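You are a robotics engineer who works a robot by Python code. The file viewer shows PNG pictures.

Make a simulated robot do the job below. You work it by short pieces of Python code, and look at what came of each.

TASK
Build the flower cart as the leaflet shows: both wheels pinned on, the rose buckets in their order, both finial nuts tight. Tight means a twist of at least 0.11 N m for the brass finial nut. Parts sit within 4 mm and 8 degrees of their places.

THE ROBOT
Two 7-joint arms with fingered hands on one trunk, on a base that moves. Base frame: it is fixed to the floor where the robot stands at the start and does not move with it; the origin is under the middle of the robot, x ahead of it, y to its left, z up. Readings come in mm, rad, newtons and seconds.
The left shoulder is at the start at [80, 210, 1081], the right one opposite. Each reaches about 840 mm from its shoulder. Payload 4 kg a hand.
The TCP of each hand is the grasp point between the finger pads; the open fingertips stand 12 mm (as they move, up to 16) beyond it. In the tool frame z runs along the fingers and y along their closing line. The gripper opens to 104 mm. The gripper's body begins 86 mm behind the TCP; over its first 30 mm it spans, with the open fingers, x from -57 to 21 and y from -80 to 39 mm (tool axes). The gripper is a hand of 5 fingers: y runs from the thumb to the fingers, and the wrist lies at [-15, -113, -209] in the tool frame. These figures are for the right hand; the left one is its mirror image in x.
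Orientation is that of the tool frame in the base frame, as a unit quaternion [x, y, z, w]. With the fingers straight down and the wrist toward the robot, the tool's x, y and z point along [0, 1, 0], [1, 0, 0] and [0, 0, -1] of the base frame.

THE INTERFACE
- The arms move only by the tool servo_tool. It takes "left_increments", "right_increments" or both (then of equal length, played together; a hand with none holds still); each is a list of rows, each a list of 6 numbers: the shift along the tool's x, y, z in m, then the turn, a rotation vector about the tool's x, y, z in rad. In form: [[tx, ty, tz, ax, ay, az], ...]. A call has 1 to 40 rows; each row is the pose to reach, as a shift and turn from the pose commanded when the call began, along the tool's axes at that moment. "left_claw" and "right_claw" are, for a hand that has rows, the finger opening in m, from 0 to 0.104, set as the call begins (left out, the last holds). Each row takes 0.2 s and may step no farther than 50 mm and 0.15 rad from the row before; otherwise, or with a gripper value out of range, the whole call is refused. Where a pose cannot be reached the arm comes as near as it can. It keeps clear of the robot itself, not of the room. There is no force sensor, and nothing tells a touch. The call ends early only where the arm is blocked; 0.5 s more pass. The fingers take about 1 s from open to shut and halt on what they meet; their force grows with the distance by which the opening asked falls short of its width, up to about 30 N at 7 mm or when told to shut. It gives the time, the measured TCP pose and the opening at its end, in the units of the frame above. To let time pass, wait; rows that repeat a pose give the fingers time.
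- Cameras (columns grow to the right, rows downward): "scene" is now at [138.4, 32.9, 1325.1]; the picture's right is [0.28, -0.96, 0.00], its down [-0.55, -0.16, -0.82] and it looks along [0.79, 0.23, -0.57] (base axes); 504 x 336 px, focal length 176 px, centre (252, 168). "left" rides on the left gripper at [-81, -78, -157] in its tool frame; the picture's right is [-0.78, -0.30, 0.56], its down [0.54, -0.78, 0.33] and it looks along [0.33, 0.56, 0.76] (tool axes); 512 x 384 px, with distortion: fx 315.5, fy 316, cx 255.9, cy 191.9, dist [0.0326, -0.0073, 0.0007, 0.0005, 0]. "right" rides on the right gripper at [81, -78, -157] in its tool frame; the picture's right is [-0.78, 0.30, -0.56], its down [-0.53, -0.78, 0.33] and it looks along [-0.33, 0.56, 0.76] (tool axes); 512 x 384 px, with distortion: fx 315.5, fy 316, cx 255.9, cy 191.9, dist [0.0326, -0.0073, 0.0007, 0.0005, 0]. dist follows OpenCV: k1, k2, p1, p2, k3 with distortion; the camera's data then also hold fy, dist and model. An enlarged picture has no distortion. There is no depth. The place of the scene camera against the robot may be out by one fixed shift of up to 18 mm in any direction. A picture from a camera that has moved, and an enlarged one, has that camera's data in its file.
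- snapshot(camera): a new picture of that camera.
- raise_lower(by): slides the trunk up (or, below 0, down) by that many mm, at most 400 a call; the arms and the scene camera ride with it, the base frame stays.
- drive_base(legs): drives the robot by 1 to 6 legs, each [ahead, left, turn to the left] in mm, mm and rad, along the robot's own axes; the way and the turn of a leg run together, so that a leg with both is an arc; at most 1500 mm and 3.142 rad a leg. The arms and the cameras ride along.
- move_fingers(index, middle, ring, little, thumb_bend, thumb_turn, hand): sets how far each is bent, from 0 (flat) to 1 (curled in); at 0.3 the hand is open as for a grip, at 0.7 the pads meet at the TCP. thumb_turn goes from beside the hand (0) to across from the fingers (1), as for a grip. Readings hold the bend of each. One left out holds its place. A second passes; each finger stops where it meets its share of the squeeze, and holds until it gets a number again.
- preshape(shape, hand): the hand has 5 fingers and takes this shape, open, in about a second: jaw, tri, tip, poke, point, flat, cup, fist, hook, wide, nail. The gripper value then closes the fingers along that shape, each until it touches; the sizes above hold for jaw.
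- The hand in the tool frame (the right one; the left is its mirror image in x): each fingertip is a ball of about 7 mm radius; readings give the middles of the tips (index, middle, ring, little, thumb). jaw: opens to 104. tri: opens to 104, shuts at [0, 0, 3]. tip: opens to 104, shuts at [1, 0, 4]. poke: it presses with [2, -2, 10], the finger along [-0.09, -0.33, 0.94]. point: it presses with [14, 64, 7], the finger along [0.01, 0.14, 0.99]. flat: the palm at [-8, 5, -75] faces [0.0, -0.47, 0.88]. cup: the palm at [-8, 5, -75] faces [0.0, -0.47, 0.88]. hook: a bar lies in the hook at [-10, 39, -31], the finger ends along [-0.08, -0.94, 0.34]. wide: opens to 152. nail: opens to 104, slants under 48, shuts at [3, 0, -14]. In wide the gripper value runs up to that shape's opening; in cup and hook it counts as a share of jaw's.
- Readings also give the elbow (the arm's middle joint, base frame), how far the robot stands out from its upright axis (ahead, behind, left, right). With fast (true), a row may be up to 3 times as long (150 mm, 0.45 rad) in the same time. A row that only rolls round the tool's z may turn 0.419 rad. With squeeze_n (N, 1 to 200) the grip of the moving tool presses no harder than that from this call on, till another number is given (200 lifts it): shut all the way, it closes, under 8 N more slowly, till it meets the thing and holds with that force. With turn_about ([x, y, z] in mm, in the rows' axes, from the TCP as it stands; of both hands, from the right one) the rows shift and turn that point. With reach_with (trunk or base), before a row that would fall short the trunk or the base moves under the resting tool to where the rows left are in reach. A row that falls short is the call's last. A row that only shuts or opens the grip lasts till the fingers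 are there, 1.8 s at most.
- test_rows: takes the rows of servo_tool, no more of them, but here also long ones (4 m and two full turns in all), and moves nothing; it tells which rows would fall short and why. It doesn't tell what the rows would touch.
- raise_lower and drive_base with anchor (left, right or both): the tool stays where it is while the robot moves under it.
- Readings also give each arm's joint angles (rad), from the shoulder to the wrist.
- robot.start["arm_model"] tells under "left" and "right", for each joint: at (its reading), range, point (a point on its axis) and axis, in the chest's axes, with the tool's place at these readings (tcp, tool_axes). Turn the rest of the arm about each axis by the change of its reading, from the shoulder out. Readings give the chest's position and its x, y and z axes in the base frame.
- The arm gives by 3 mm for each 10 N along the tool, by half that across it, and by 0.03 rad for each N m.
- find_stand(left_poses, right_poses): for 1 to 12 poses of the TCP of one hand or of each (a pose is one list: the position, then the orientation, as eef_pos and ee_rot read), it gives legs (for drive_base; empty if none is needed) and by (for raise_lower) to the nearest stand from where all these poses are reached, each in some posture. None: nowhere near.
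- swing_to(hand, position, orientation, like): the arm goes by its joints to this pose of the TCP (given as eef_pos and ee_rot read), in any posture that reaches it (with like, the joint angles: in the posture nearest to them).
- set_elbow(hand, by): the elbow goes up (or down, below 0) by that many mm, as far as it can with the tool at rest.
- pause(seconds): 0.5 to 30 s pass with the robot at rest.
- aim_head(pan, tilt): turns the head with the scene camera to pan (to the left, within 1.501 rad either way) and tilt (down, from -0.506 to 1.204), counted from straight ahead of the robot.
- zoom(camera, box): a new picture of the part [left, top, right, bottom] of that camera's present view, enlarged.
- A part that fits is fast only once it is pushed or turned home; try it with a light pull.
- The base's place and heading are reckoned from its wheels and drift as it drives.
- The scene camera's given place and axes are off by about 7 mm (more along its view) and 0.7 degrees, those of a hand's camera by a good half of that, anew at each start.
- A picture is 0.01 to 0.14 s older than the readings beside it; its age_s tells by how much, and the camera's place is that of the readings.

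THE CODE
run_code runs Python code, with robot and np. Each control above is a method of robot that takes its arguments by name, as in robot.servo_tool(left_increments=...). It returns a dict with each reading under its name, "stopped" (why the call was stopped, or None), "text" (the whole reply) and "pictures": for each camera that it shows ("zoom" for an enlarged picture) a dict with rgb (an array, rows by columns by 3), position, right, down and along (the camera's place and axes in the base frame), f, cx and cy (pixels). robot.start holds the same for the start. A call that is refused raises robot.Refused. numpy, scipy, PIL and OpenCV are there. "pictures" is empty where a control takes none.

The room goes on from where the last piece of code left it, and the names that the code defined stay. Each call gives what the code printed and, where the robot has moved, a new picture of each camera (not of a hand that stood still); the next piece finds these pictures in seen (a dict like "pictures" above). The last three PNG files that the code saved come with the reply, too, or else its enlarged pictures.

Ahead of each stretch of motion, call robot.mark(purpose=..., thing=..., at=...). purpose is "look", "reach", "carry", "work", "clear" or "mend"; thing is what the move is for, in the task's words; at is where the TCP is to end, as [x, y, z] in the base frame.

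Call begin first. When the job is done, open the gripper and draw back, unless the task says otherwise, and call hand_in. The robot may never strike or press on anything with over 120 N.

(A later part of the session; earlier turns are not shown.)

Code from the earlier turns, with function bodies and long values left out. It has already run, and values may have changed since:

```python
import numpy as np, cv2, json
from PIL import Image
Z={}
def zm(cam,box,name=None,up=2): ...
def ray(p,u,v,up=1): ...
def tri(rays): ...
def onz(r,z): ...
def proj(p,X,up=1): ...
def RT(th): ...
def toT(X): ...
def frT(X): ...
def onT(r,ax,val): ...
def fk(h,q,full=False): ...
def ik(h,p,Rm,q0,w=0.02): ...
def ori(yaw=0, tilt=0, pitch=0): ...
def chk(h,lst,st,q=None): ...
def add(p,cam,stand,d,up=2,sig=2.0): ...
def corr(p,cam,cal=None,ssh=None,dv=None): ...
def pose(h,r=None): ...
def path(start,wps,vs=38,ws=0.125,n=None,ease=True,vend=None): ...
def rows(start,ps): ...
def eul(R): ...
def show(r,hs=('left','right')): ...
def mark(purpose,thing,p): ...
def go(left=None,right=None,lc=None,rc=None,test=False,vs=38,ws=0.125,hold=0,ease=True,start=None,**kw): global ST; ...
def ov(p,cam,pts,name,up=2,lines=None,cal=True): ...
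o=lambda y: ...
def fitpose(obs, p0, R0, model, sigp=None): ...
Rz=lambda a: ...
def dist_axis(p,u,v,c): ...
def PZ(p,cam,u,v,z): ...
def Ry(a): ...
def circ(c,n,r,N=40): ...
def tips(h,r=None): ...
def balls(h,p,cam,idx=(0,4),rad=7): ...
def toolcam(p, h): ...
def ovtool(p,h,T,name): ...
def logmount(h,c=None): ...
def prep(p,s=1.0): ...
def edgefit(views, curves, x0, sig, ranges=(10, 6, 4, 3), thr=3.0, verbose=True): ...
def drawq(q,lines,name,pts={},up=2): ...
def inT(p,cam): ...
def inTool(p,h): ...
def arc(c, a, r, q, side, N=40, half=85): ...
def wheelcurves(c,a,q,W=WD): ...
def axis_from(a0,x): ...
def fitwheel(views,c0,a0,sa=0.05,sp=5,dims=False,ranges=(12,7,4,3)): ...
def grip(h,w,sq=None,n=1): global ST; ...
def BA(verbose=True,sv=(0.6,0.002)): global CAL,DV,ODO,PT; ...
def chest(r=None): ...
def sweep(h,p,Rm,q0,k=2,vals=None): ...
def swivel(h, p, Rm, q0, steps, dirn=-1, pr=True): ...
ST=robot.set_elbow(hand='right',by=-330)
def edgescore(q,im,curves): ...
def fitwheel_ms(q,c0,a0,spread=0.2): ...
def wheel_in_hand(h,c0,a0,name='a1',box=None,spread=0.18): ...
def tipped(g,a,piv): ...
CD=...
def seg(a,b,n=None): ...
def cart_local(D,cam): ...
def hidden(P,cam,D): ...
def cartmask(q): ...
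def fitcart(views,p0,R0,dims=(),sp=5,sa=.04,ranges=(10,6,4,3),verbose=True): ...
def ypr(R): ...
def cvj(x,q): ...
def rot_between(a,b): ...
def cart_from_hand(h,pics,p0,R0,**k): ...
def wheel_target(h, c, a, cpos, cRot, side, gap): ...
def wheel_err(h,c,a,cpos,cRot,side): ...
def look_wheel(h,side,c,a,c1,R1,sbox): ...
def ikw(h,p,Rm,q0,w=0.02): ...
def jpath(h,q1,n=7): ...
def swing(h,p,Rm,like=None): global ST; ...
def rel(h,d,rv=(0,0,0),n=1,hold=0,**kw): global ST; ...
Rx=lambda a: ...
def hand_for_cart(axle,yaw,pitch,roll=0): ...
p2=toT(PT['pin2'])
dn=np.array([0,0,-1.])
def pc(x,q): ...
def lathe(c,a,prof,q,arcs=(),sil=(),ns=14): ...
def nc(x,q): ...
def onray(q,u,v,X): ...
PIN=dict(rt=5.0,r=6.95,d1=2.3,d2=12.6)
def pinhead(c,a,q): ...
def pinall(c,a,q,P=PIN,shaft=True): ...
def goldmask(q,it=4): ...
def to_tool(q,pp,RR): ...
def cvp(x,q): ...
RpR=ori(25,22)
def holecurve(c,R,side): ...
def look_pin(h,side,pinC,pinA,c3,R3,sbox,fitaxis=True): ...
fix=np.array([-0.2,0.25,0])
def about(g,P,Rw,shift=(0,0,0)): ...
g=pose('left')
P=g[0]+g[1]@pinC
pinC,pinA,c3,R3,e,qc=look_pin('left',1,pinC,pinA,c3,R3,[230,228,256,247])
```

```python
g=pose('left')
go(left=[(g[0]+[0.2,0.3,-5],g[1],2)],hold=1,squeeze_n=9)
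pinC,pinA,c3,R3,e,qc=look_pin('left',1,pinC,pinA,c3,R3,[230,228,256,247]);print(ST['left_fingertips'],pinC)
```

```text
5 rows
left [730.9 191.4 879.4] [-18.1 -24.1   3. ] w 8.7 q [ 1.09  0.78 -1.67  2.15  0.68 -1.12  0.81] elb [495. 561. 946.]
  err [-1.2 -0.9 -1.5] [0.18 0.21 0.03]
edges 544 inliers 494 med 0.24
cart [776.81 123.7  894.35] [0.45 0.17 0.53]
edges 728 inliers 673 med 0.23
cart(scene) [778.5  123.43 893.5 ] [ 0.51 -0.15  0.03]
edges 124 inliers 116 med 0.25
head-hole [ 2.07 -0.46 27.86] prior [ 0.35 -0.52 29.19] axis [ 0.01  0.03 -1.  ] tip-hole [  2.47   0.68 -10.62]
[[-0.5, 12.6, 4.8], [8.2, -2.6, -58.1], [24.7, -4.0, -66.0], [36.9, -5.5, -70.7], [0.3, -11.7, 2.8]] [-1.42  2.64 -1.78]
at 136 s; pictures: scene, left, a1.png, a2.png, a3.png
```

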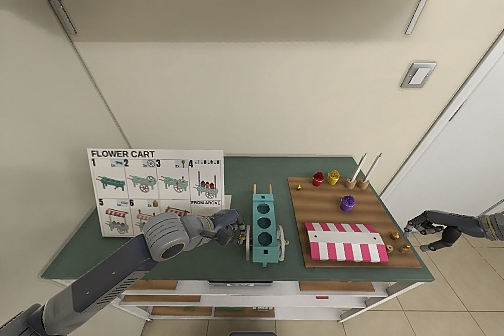

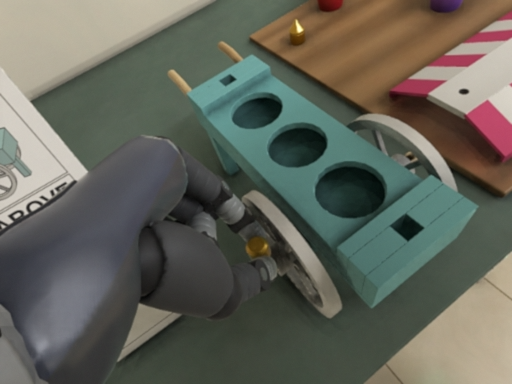

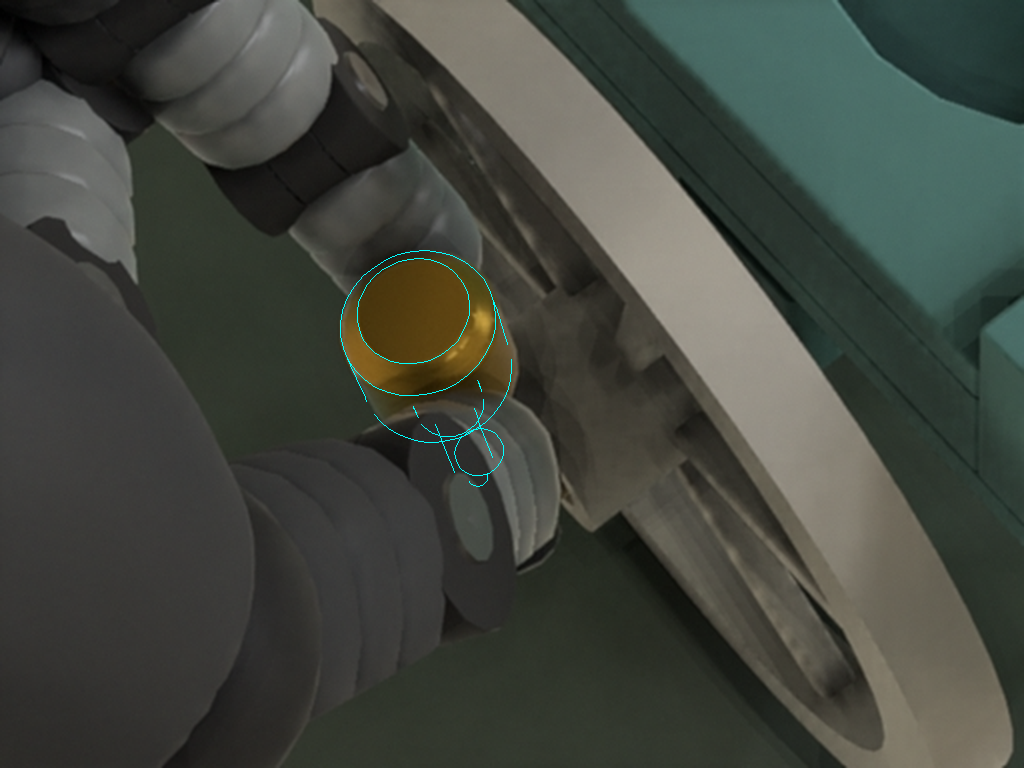

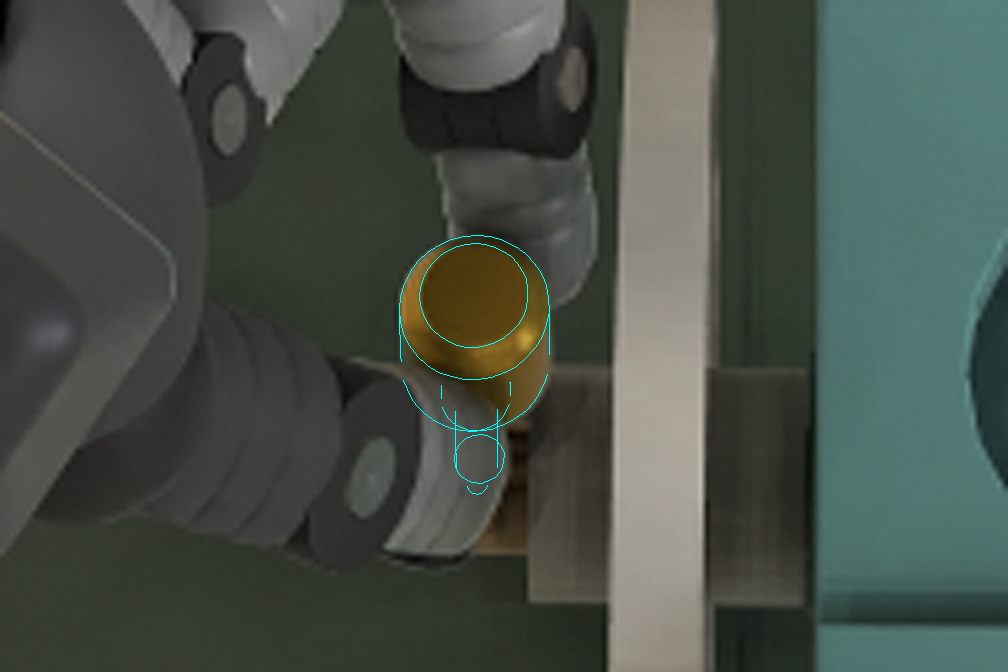

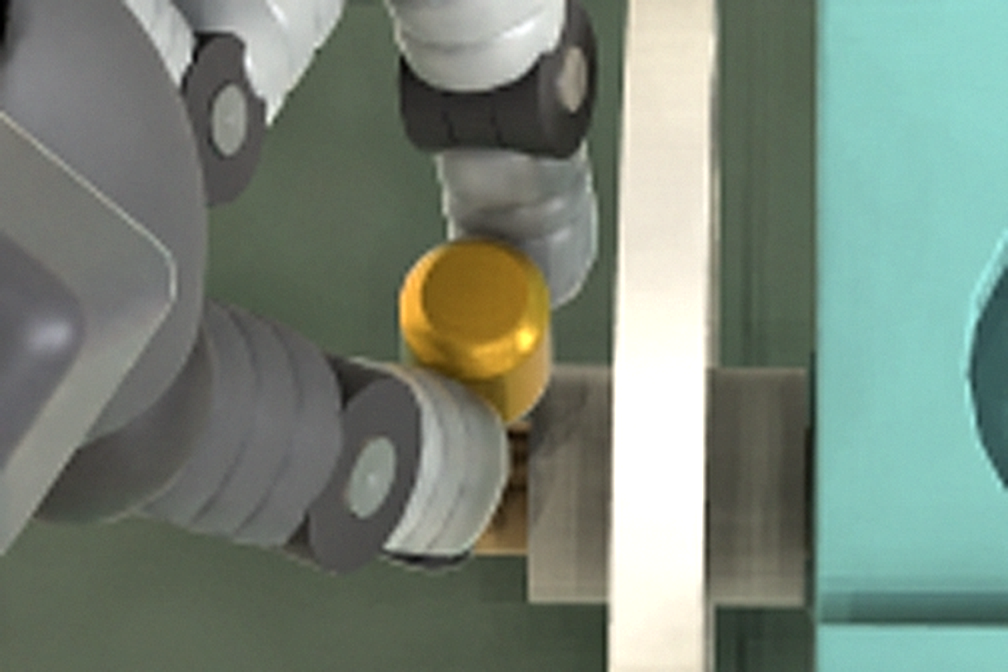

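```python
g=pose('left')
go(left=[(g[0]+[-0.5,0.3,-9.5],g[1],3)],hold=1)
pinC,pinA,c3,R3,e,qc=look_pin('left',1,pinC,pinA,c3,R3,[230,228,256,247]);print(ST['left_fingertips'],pinC)
```

```text
5 rows
left [731.8 193.5 869.6] [-18.2 -23.9   3.2] w 8.7 q [ 1.12  0.76 -1.71  2.14  0.66 -1.1   0.79] elb [488. 560. 943.]
  err [ 1.4  1.8 -0.3] [ 0.11 -0.22 -0.04]
edges 524 inliers 477 med 0.24
cart [777.9  124.46 894.01] [ 0.28 -0.04  0.69]
edges 745 inliers 678 med 0.2
cart(scene) [778.76 123.51 893.38] [ 0.35 -0.03  0.13]
edges 110 inliers 102 med 0.22
head-hole [ 1.27  0.71 19.04] prior [ 1.63  0.62 18.36] axis [ 0.01 -0.   -1.  ] tip-hole [  1.5    0.68 -19.46]
[[-0.5, 12.6, 4.8], [8.2, -2.6, -58.1], [24.7, -4.0, -66.0], [36.9, -5.5, -70.7], [0.3, -11.7, 2.8]] [-1.73  2.3  -2.41]
at 137 s; pictures: scene, left, a1.png, a2.png, a3.png
```

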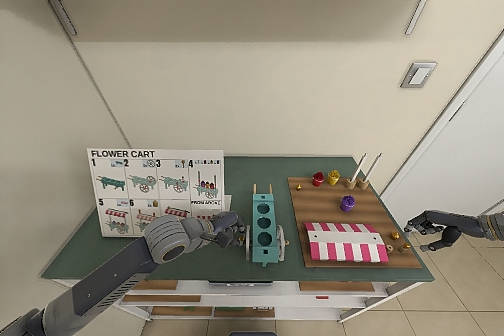

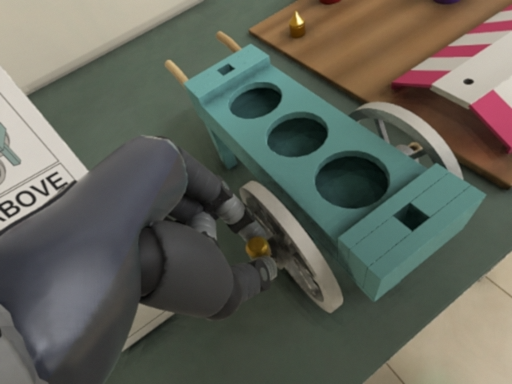

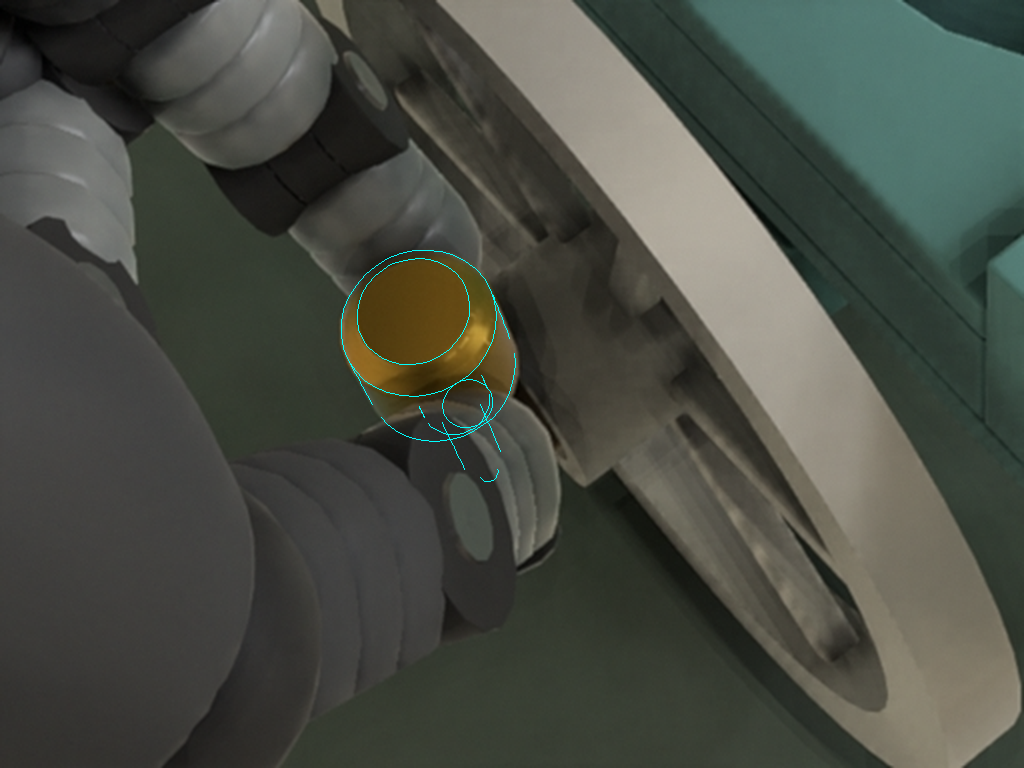

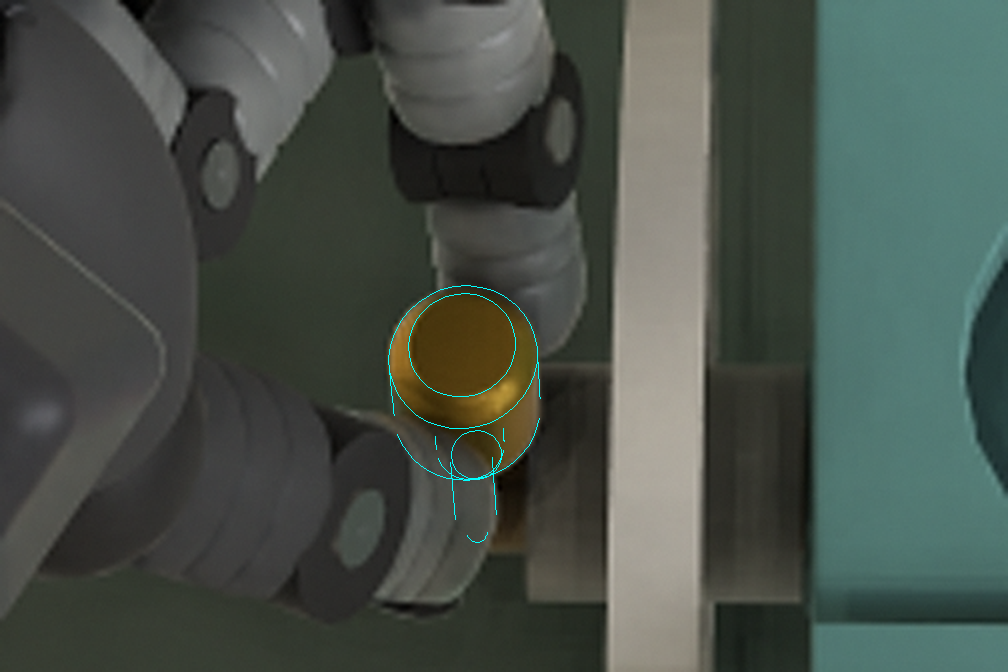

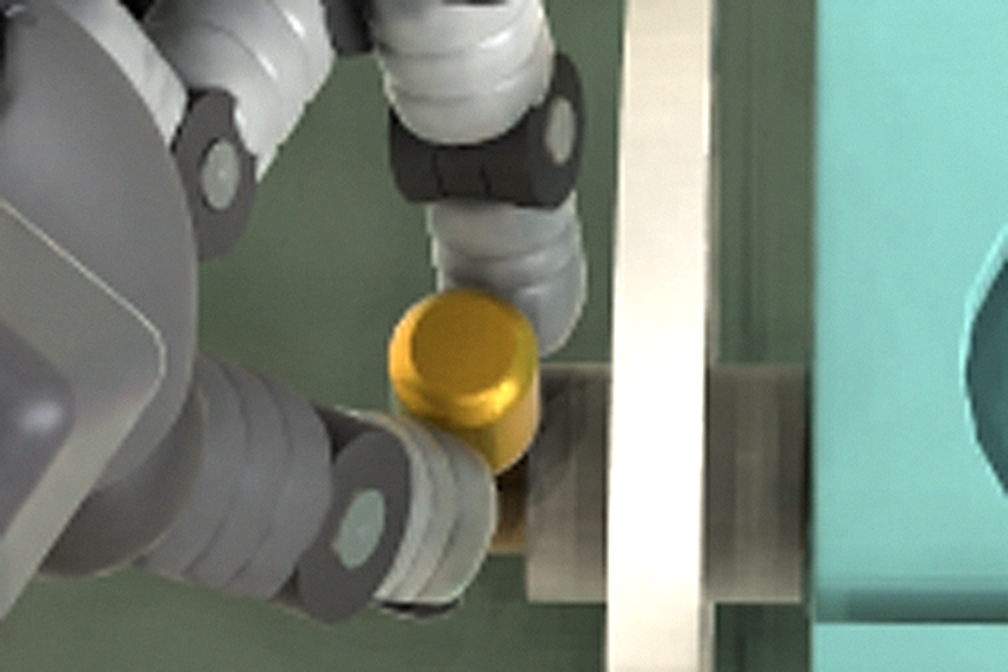

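```python
g=pose('left')
go(left=[(g[0]+[-0.3,0,-3.2],g[1],2)],hold=1,ease=False)
pinC,pinA,c3,R3,e,qc=look_pin('left',1,pinC,pinA,c3,R3,[230,228,256,247]);print(ST['left_fingertips'],pinC)
```

```text
2 rows
left [730.3 193.7 869.5] [-18.1 -24.1   3.3] w 8.8 q [ 1.13  0.76 -1.72  2.14  0.66 -1.09  0.79] elb [487. 560. 944.]
  err [-1.1  0.2  3.1] [-0.22 -0.07  0.11]
edges 524 inliers 484 med 0.25
cart [777.04 125.16 895.07] [0.59 0.23 0.2 ]
edges 747 inliers 669 med 0.22
cart(scene) [778.7  124.03 893.56] [ 0.62  0.11 -0.08]
edges 113 inliers 102 med 0.25
head-hole [ 1.09  0.62 18.69] prior [ 1.14  0.63 18.27] axis [ 0.01  0.   -1.  ] tip-hole [  1.56   0.78 -19.81]
[[-0.5, 12.6, 4.8], [8.2, -2.6, -58.1], [24.7, -4.0, -66.0], [36.9, -5.5, -70.7], [0.3, -11.7, 2.8]] [-1.92  2.27 -2.78]
at 138 s; pictures: scene, a1.png, a2.png, a3.png
```

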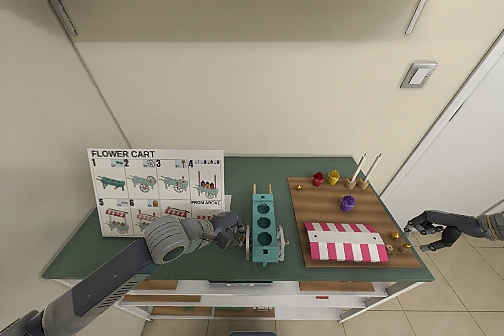

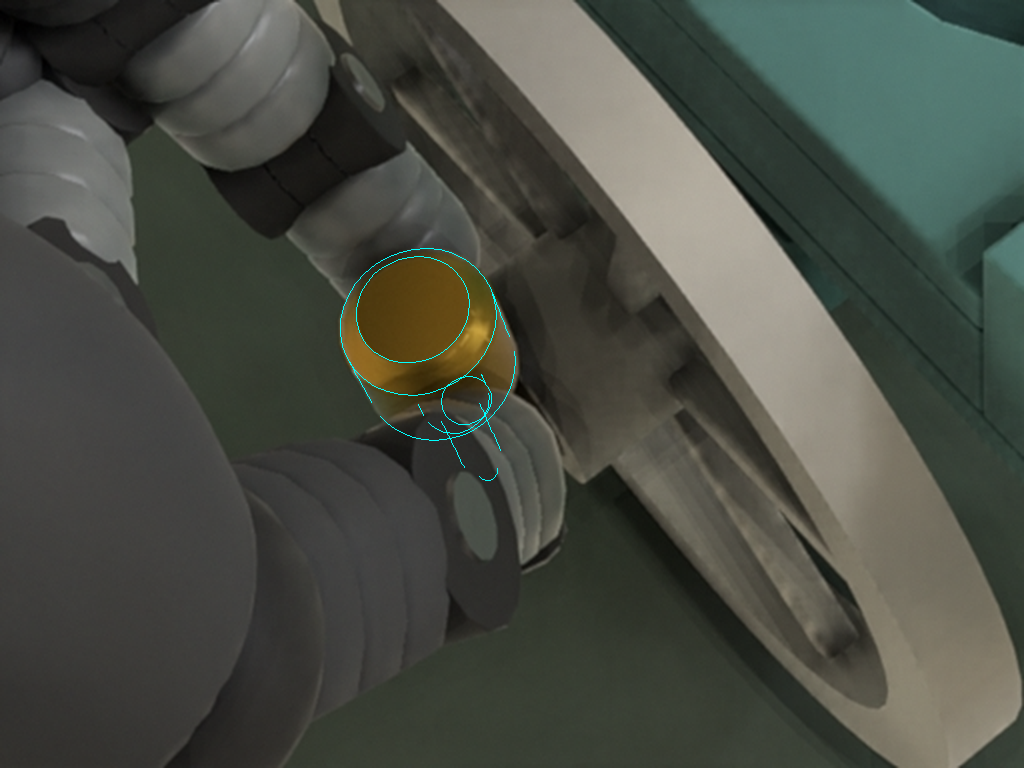

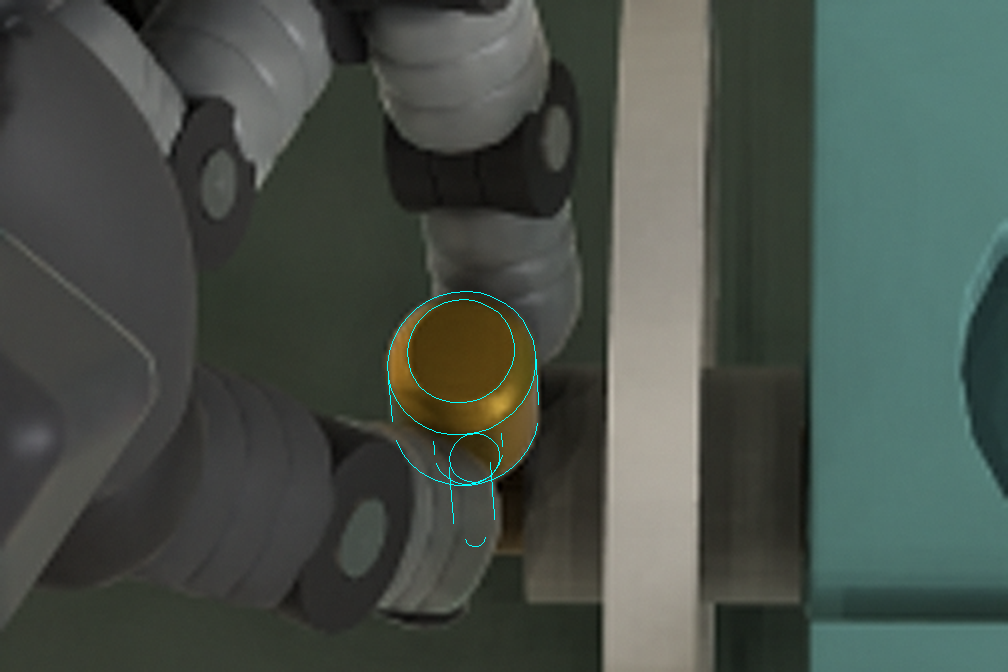

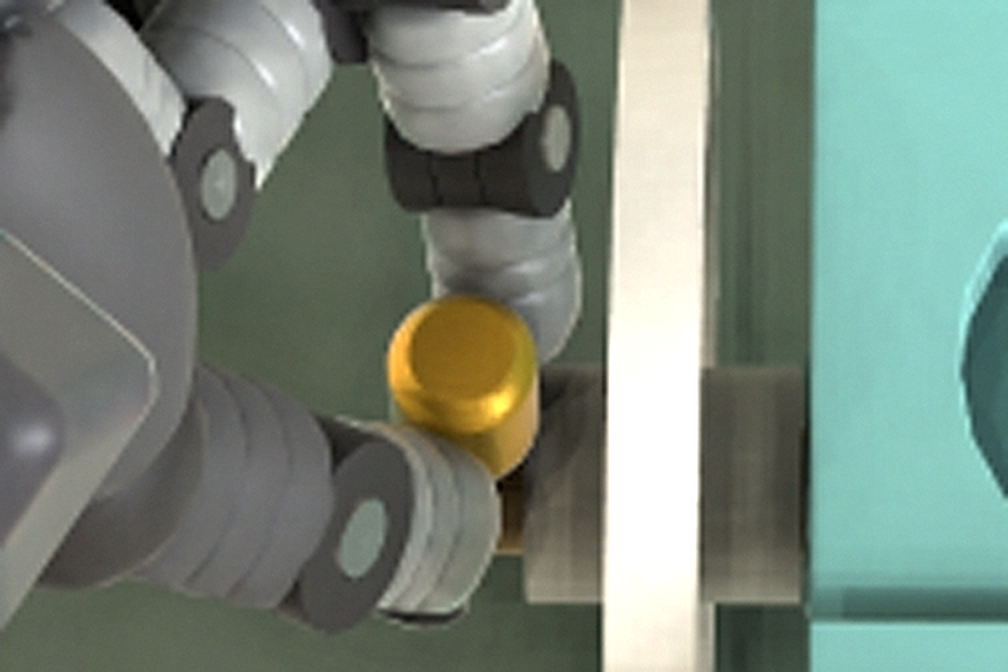

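```python
g=pose('left');P=g[0]+g[1]@pinC
go(left=[about(g,P,Rz(5),[0,0,5.5])],vs=2.5,hold=1)
pinC,pinA,c3,R3,e,qc=look_pin('left',1,pinC,pinA,c3,R3,[230,228,256,247]);print(ST['left_fingertips'],pinC)
```

```text
4 rows
left [731.4 192.1 872.1] [-13.4 -24.1   3.2] w 8.8 q [ 1.12  0.71 -1.72  2.17  0.55 -1.15  0.89] elb [486. 551. 935.]
  err [ 1.2 -1.4 -2.9] [ 0.01  0.15 -0.38]
edges 511 inliers 467 med 0.24
cart [777.89 124.09 894.25] [0.59 0.06 0.58]
edges 742 inliers 681 med 0.24
cart(scene) [778.38 123.54 893.45] [ 0.59 -0.16  0.08]
edges 117 inliers 104 med 0.26
head-hole [ 1.08  0.1  21.5 ] prior [ 1.35  0.18 21.78] axis [ 0.01 -0.   -1.  ] tip-hole [  1.3    0.01 -17.  ]
[[-0.5, 12.6, 4.8], [8.2, -2.6, -58.1], [24.7, -4.0, -66.0], [36.9, -5.5, -70.7], [0.3, -11.7, 2.8]] [-1.94  2.02 -2.49]
at 139 s; pictures: scene, left, a1.png, a2.png, a3.png
```

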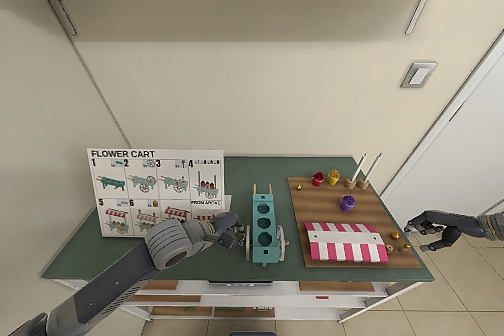

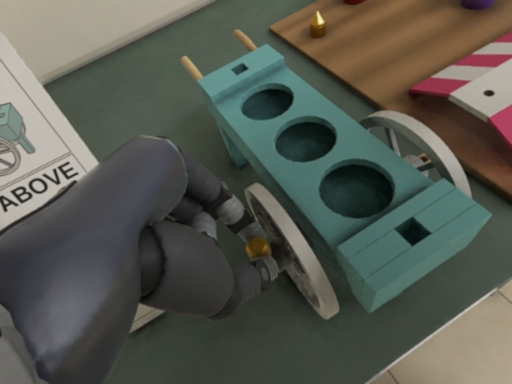

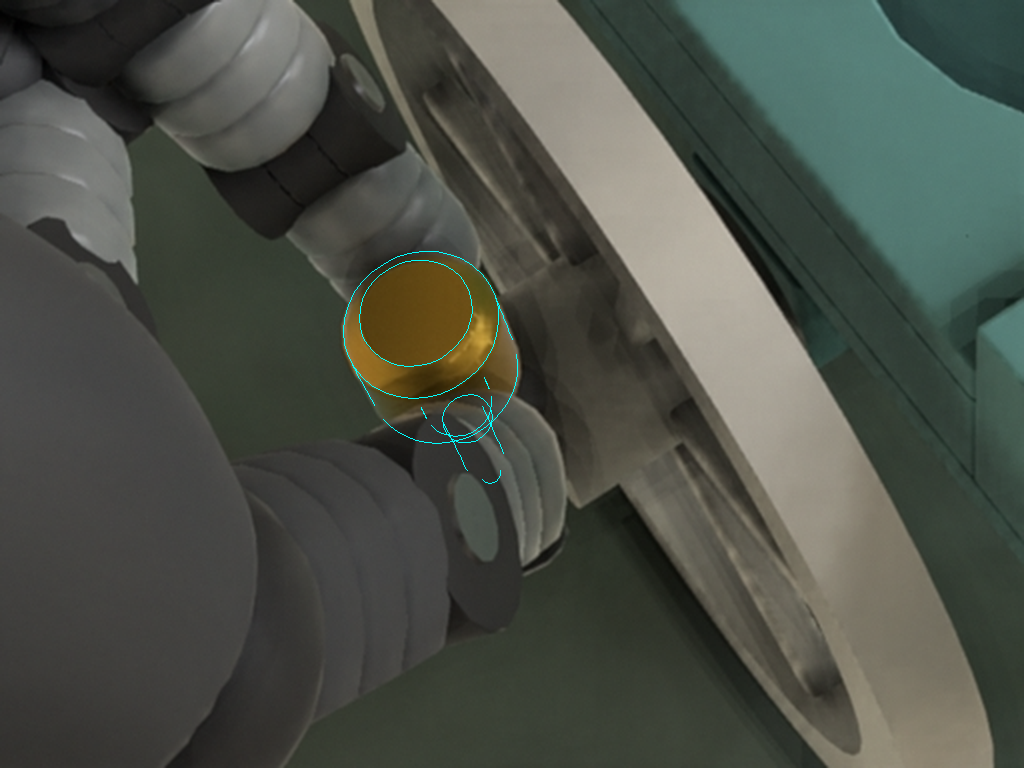

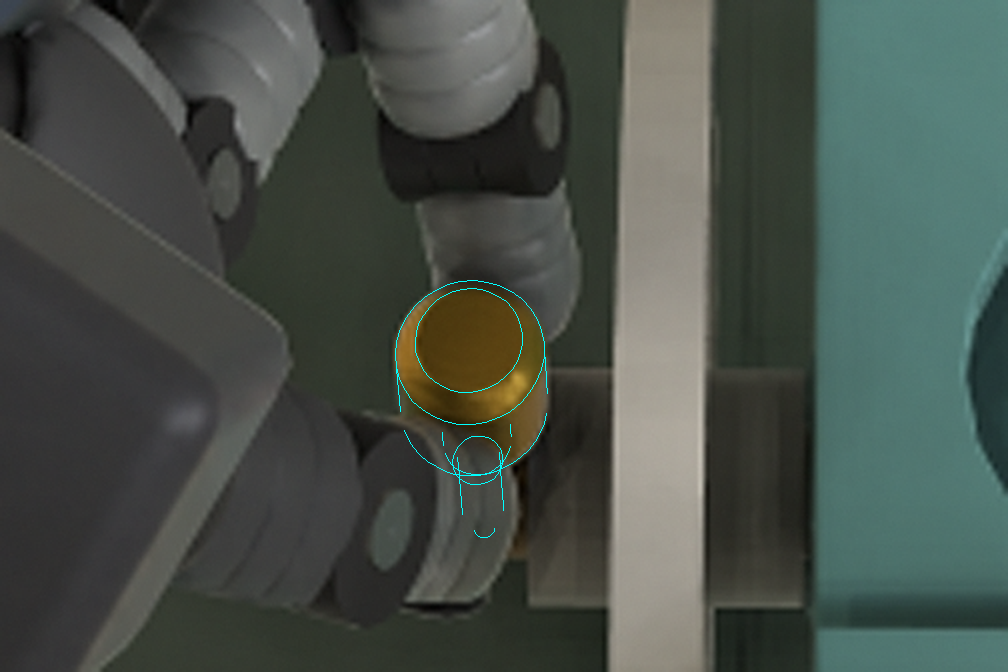

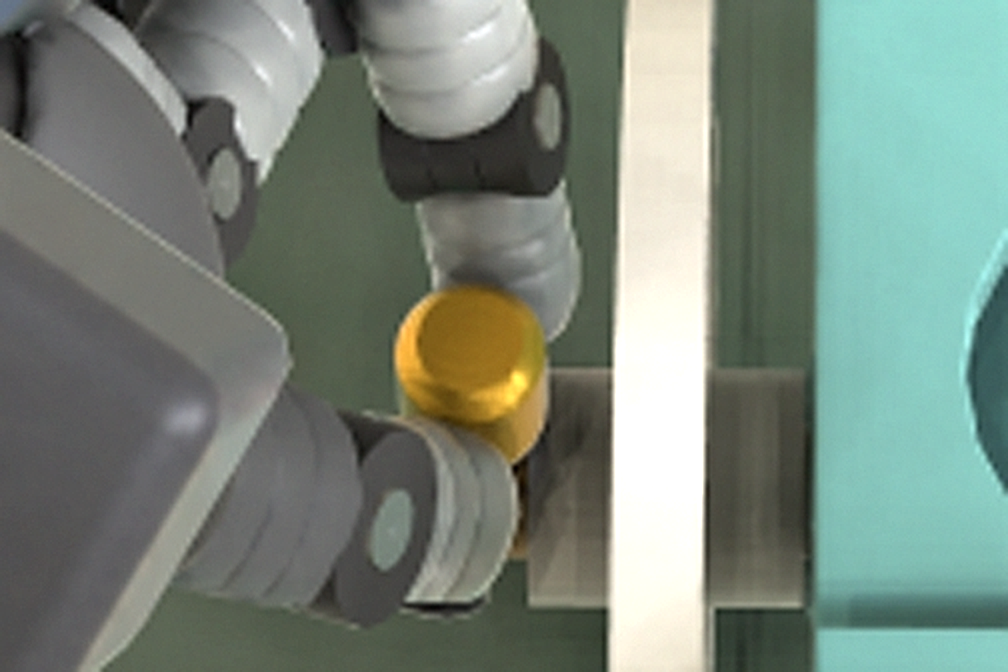

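```python
g=pose('left')
go(left=[(g[0]+[0,0,-3.6],g[1],2)],ease=False,hold=1)
mark('clear','pin',[712,240,935])
grip('left',26)
g=pose('left')
go(left=[(g[0]+[0,7,16],g[1],8),(g[0]+[-6,25,45],g[1],18),([712,238,935],ori(-25,-24),20)])
Z['t']=zm('left',[200,60,512,384],'a1');Z['t2']=zm('scene',[225,215,305,268],'a2')
```

```text
2 rows
left [730.7 193.8 869.6] [-13.  -24.1   3.2] w 8.8 q [ 1.13  0.7  -1.74  2.17  0.53 -1.15  0.89] elb [479. 547. 932.]
  err [-0.7  1.6  1.1] [-0.03 -0.05  0.51]
left w 25.9 tips [[0.3, 19.9, 4.1], [8.1, -3.3, -48.7], [-0.3, -21.1, 1.8]] 
8 rows
left [712.  235.3 934.7] [-24.9 -23.8  -0.1] w 26.1 q [ 1.14  0.96 -1.43  2.2   1.14 -1.26  0.61] elb [497. 593. 984.]
  err [ 0.  -2.7 -0.3] [ 0.23 -0.06  0.1 ]
at 144 s; pictures: scene, left, a1.png, a2.png
```

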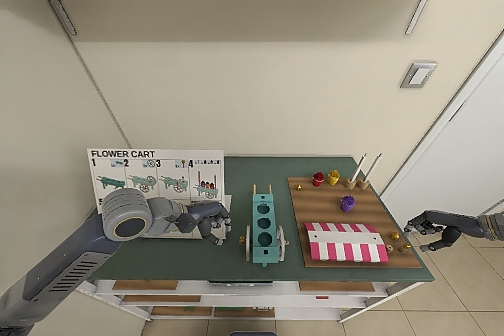

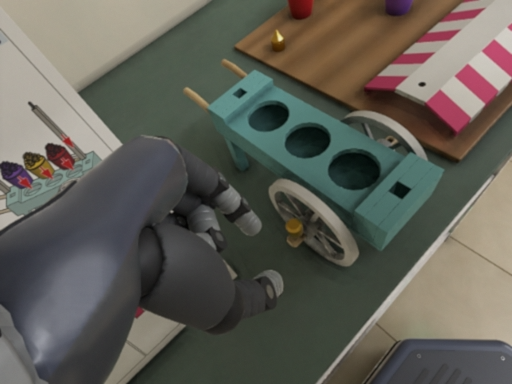

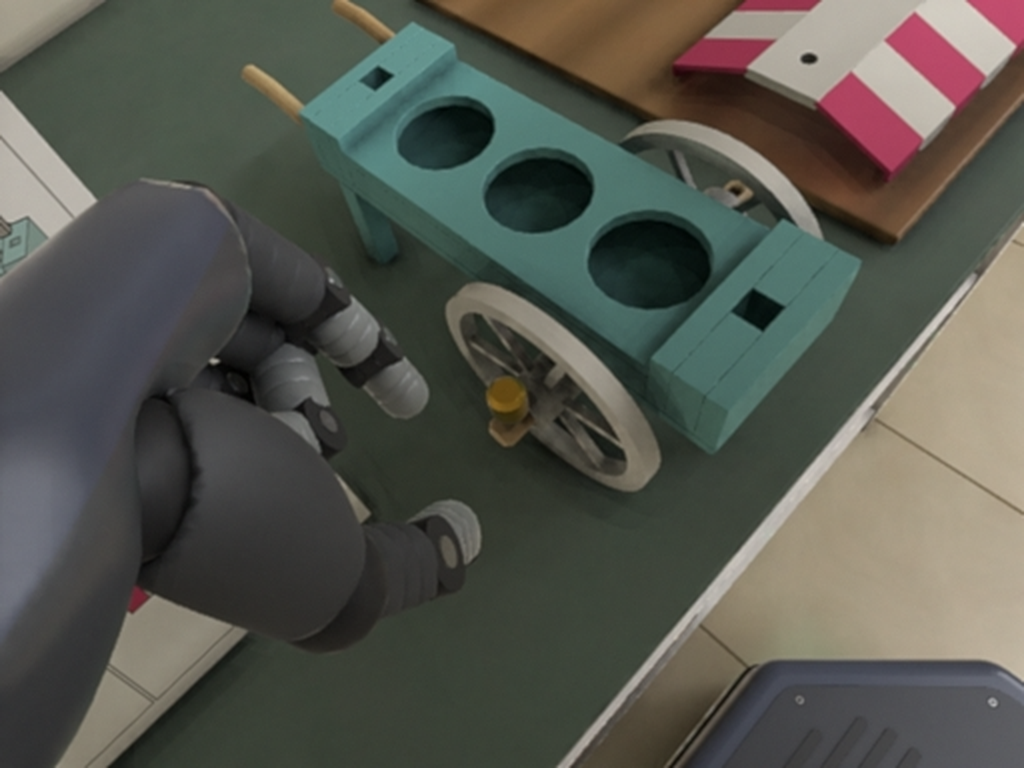

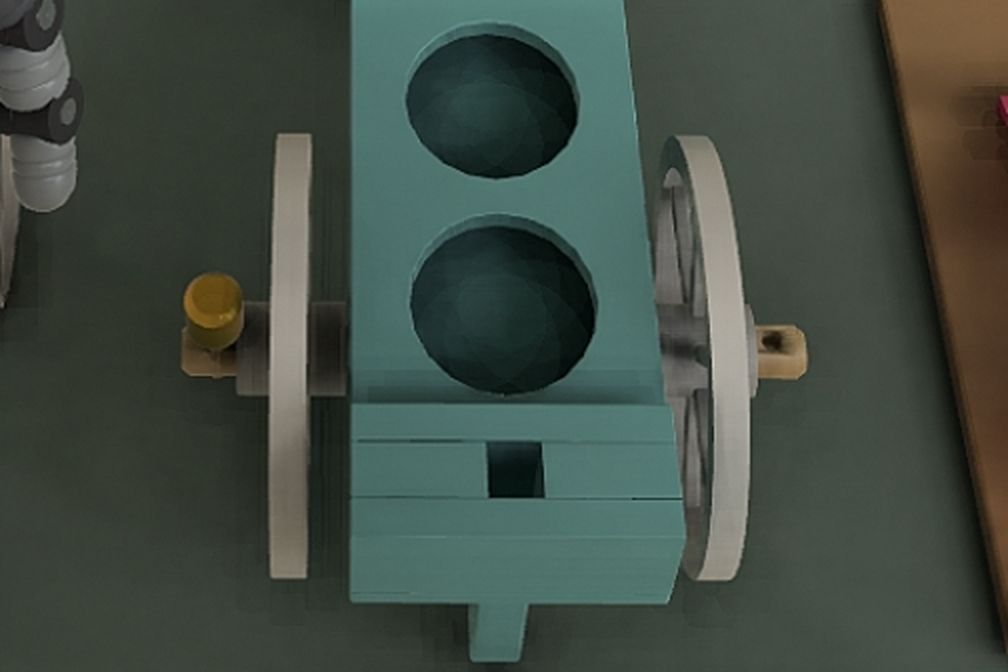

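```python
ST=robot.pause(seconds=0.5) if False else ST
pp,RR=pose('right');print(pp)
Z['t']=zm('right',[182,215,302,315]);q=inTool(Z['t'],'right');a_=RR.T@dn
x=edgefit([q],lambda x,q:pinhead(x,a_,q),RR.T@(p2-pp),[1.2,1.2,1.2],(20,12,6,4));p2R=pp+RR@x;print(p2R,p2)
p2R=pp+RR@onray(q,*proj(q,x,2),RR.T@(p2-pp));print(p2R)
gp=p2R+[0,0,-7]-RpR@[0.5,-1,3.2]
mark('reach','pin',gp)
go(right=[(gp+[0,0,9],RpR,12),(gp,RpR,6)],hold=1)
print(ST['right_fingertips'])
pp,RR=pose('right')
Z['t']=zm('right',[192,200,302,300]);q=inTool(Z['t'],'right');a_=RR.T@dn
x=edgefit([q],lambda x,q:pinhead(x,a_,q),RR.T@(p2R-pp),[1.5,1.5,1.5],(20,12,6,4));print('grip pt',x+7*a_);drawq(q,pinhead(x,a_,q),'a1')
```

```text
[ 732.46 -317.49  877.8 ]
edges 114 inliers 82 med 0.57
[ 733.86 -315.09  846.76] [ 733.66 -313.71  846.68]
[ 733.91 -315.07  846.62]
6 rows
right [ 736.6 -316.9  841.7] [25.3 22.1  0. ] w 30.0 q [ 1.55  0.97 -1.1   1.16  1.57 -1.59 -0.83] elb [ 415. -302.  982.]
  err [ 1.1 -0.7 -0.7] [0.07 0.02 0.33]
[[0.3, 21.6, 3.7], [-9.1, -3.5, -46.5], [-25.0, -6.6, -55.0], [-37.0, -7.9, -63.3], [0.3, -23.2, 3.2]]
edges 120 inliers 90 med 0.42
grip pt [ 1.19 -1.59  1.98]
at 146 s; pictures: scene, right, a1.png
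```

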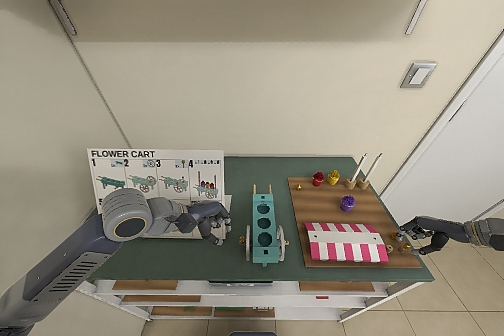

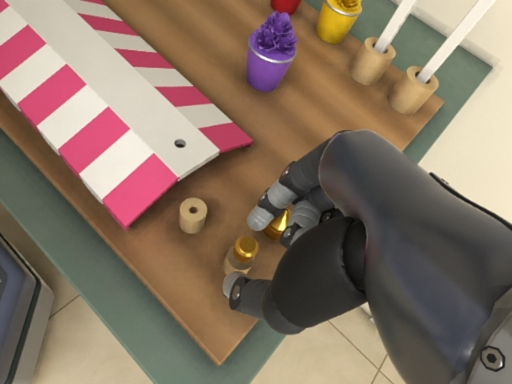

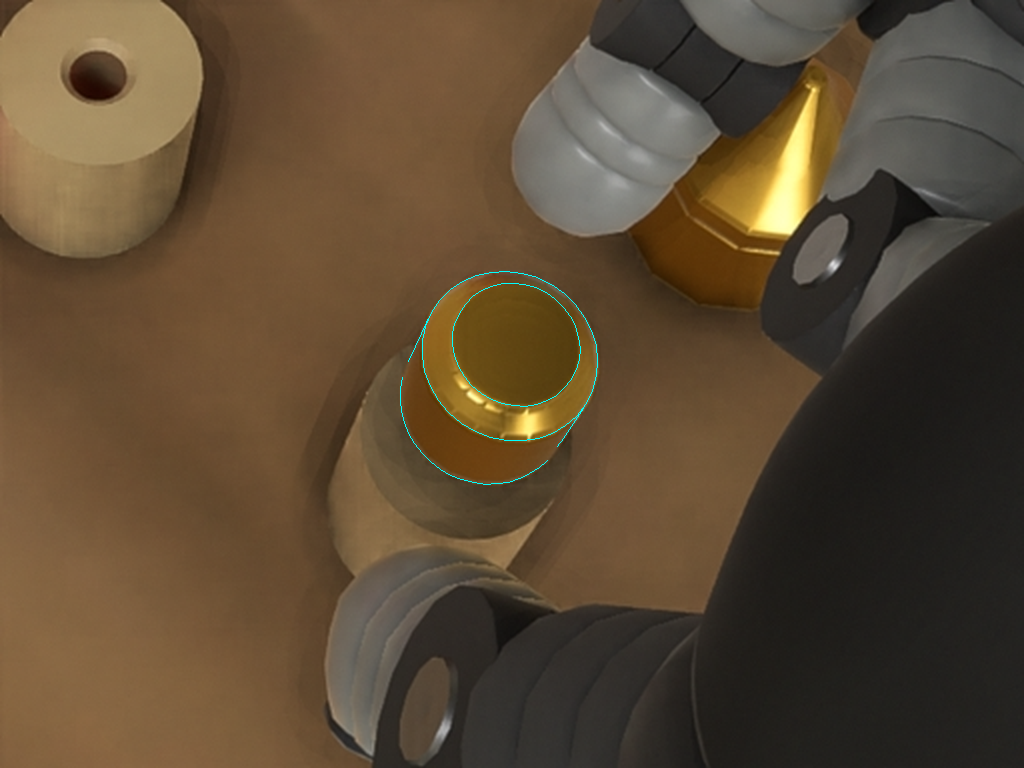

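```python
grip('right',0,7)
g=pose('right')
mark('carry','pin',g[0]+[0,0,50])
go(right=[(g[0]+[0,0,24],g[1],7),(g[0]+[0,6,55],g[1],16)])
print(ST['right_fingertips'])
pp,RR=pose('right')
Z['R19']=zm('right',[182,200,302,310]);u,v=proj(inT(robot.snapshot(camera='scene')['pictures']['scene'],'scene'),pp+[0,0,-14]);Z['S19']=zm('scene',[u-21,v-14,u+21,v+14])
qH=inTool(Z['R19'],'right');qS=to_tool(inT(Z['S19'],'scene'),pp,RR);qH['mask']=goldmask(qH,3);qS['mask']=goldmask(qS,4)
a0=RR.T@dn;c0=x.copy()
def cvp(x,q): return pinall(x[:3]+(x[5:8] if q is qS else 0),axis_from(a0,x[3:5]),q,PIN,q is qS)
x=edgefit([qH,qS],cvp,np.r_[c0,np.zeros(5)],[1,1,1,.05,.05,1.5,1.5,1.5],(14,9,5,3,2));print(x)
pinC,pinA=x[:3].copy(),axis_from(a0,x[3:5]);print(pinC,pinA,'world axis',RR@pinA,'grip',pinC+7*pinA)
drawq(qH,cvp(x,qH),'a1');drawq(qS,cvp(x,qS),'a2')
```

```text
right w 11.0 tips [[1.6, 9.8, 4.0], [-8.0, -3.4, -52.0], [0.4, -14.0, 3.4]] 
7 rows
right [ 734.4 -309.5  897.4] [25.3 22.1  0. ] w 9.4 q [ 1.56  1.04 -1.06  1.25  1.62 -1.66 -0.7 ] elb [ 412. -313.  998.]
  err [-2.1  1.2  0.7] [ 0.02 -0.02  0.11]
[[1.6, 9.8, 4.0], [-8.8, -1.6, -58.3], [-25.5, -3.6, -64.9], [-36.8, -6.3, -70.6], [1.0, -13.9, 2.7]]
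edges 308 inliers 294 med 0.25
[ 3.95 -0.22 -2.99  0.02  0.04 -4.08 -0.56  0.5 ]
[ 3.95 -0.22 -2.99] [-0.39 -0.04  0.92] world axis [-0.03 -0.04 -1.  ] grip [ 1.19 -0.5   3.44]
at 149 s; pictures: scene, right, a1.png, a2.png
```

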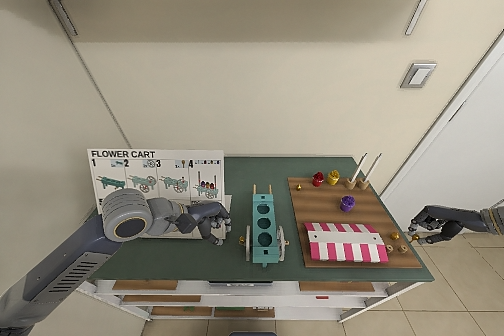

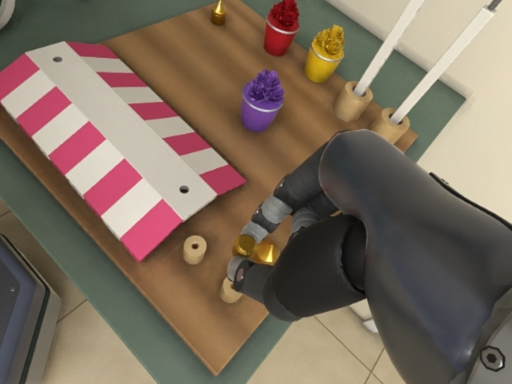

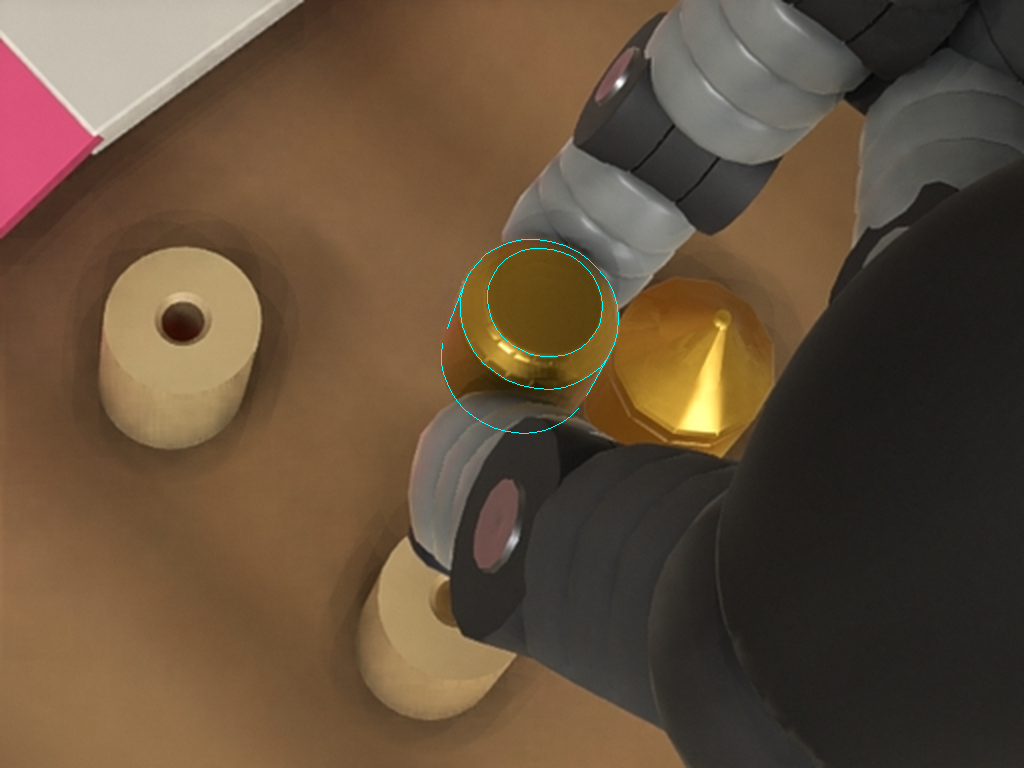

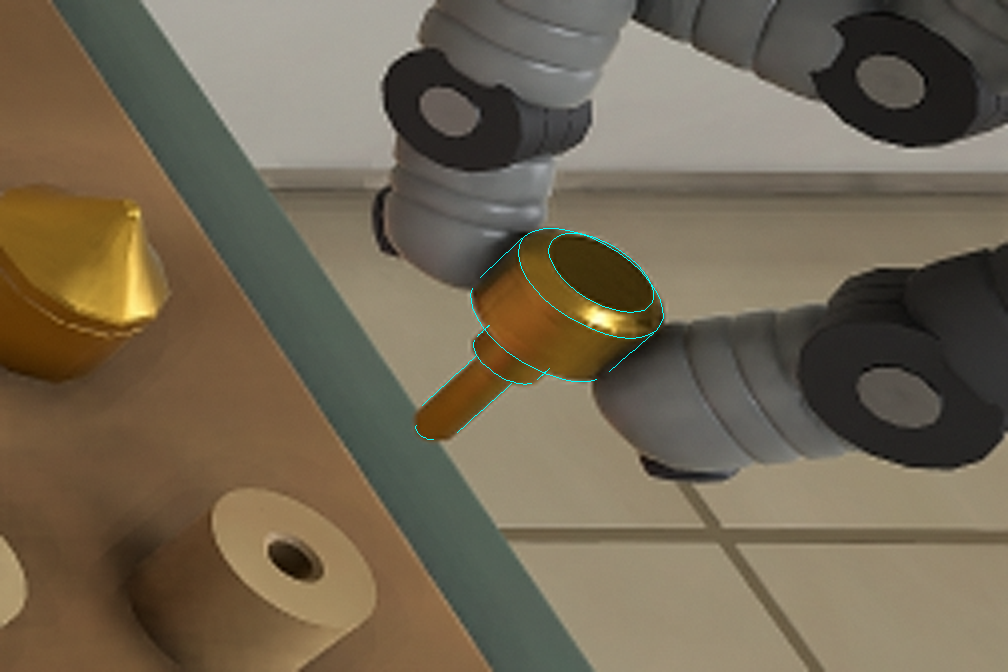

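```python
c3=np.array([778.3,123.6,894.5]);R3=Rz(0.55)
holeR=c3+R3@[CD['ax'],-CD['ph'],CD['az']+6]
Rin=ori(17,22);Rin=rot_between(Rin@pinA,dn)@Rin
Tr=holeR+[0,0,9]-Rin@(pinC+PIN['L']*pinA);print(holeR,Tr,eul(Rin))
wr=[([735,-180,925],ori(22,22)),([735,15,925],Rin),(Tr+[0,-3,12],Rin,18),(Tr,Rin,8)]
t=go(right=wr+[(Tr+[0,0,-30],Rin)],test=True)
def look_pin3(h,side,pinC,pinA,c3,R3,sbox,obox):
    o='left' if h=='right' else 'right'
    pp,RR=pose(h)
    pc_=zm(h,[42,60,372,320]);ph_=zm(h,[182,200,302,310])
    c3,R3,vs,cv=cart_from_hand(h,[pc_],c3,R3,ranges=(8,5,3),verbose=False);print('cart',c3,ypr(R3))
    qs=inT(zm('scene',sbox),'scene');big=inT(zm('scene',[222,178,312,278]),'scene');cs,Rs,_D,cvs=fitcart([big,qs],c3,R3,sp=1.0,sa=.004,ranges=(8,5,3),verbose=False)
    qo=inT(zm(o,obox),o);bigo=inT(zm(o,[190,60,460,270]),o);co,Ro,_D,cvo=fitcart([bigo,qo],c3,R3,sp=2.0,sa=.01,ranges=(8,5,3),verbose=False);print('cart(scene)',cs,ypr(Rs),'other',co,ypr(Ro))
    qh=to_tool(inTool(ph_,h),RR.T@(c3-pp),RR.T@R3);qc=to_tool(qs,cs,Rs);qo=to_tool(qo,co,Ro)
    for q in (qh,qc,qo): q['mask']=goldmask(q,3)
    c0=R3.T@(pp+RR@pinC-c3);a0=R3.T@RR@pinA
    f=lambda x,q:pinall(x[:3],axis_from(a0,x[3:5]),q,PIN,q is not qh)
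    x=edgefit([qh,qc,qo],f,np.r_[c0,0,0],[1,1,1,.02,.02],(10,6,4,3,2));c,a=x[:3],axis_from(a0,x[3:5])
    H=np.array([CD['ax'],side*CD['ph'],CD['az']+6]);tip=c+PIN['L']*a
    print('head-hole',(c-H).round(2),'prior',(c0-H).round(2),'axis',a.round(3),'tip-hole',(tip-H).round(2))
    hc=holecurve(np.zeros(3),np.eye(3),side)
    drawq(qh,pinall(c,a,qh)+[hc],'a1');drawq(qc,pinall(c,a,qc)+[hc],'a2');drawq(qo,pinall(c,a,qo)+[hc],'a3')
    return RR.T@(c3+R3@c-pp),RR.T@R3@a,c3,R3,tip-H,c-H
if 'every row' in t['text']:
    mark('carry','pin',Tr)
    go(right=wr,vs=36)
    pinC,pinA,c3,R3,e,eh=look_pin3('right',-1,pinC,pinA,c3,R3,[272,226,302,248],[350,85,436,165])
```

```text
[733.77  56.07 853.28] [734.86  53.84 896.48] [17.94 23.26  2.45]
15 rows: every row is in reach
right fingertips at the last pose, as now bent (base frame): [[664.0, 347.0, 862.0], [674.0, 313.0, 915.0], [684.0, 298.0, 914.0], [691.0, 286.0, 915.0], [645.0, 331.0, 862.0]]
15 rows
right [737.1  53.3 892.4] [17.9 22.9  2.5] w 12.5 q [ 1.32  0.65 -1.53  2.18  0.84 -1.29  0.48] elb [ 451. -240.  921.]
  err [ 2.3 -0.5 -4.1] [-0.28 -0.16 -0.08]
cart [776.69 122.56 894.27] [0.88 0.02 0.08]
cart(scene) [777.34 123.73 894.54] [0.77 0.03 0.28] other [778.44 122.2  895.23] [ 0.93 -0.16  0.53]
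edges 241 inliers 202 med 0.47
head-hole [ 1.63  0.33 45.32] prior [ 3.48  0.76 43.71] axis [ 0.11  0.09 -0.99] tip-hole [5.93 3.89 7.23]
at 153 s; pictures: scene, right, a1.png, a2.png, a3.png
```

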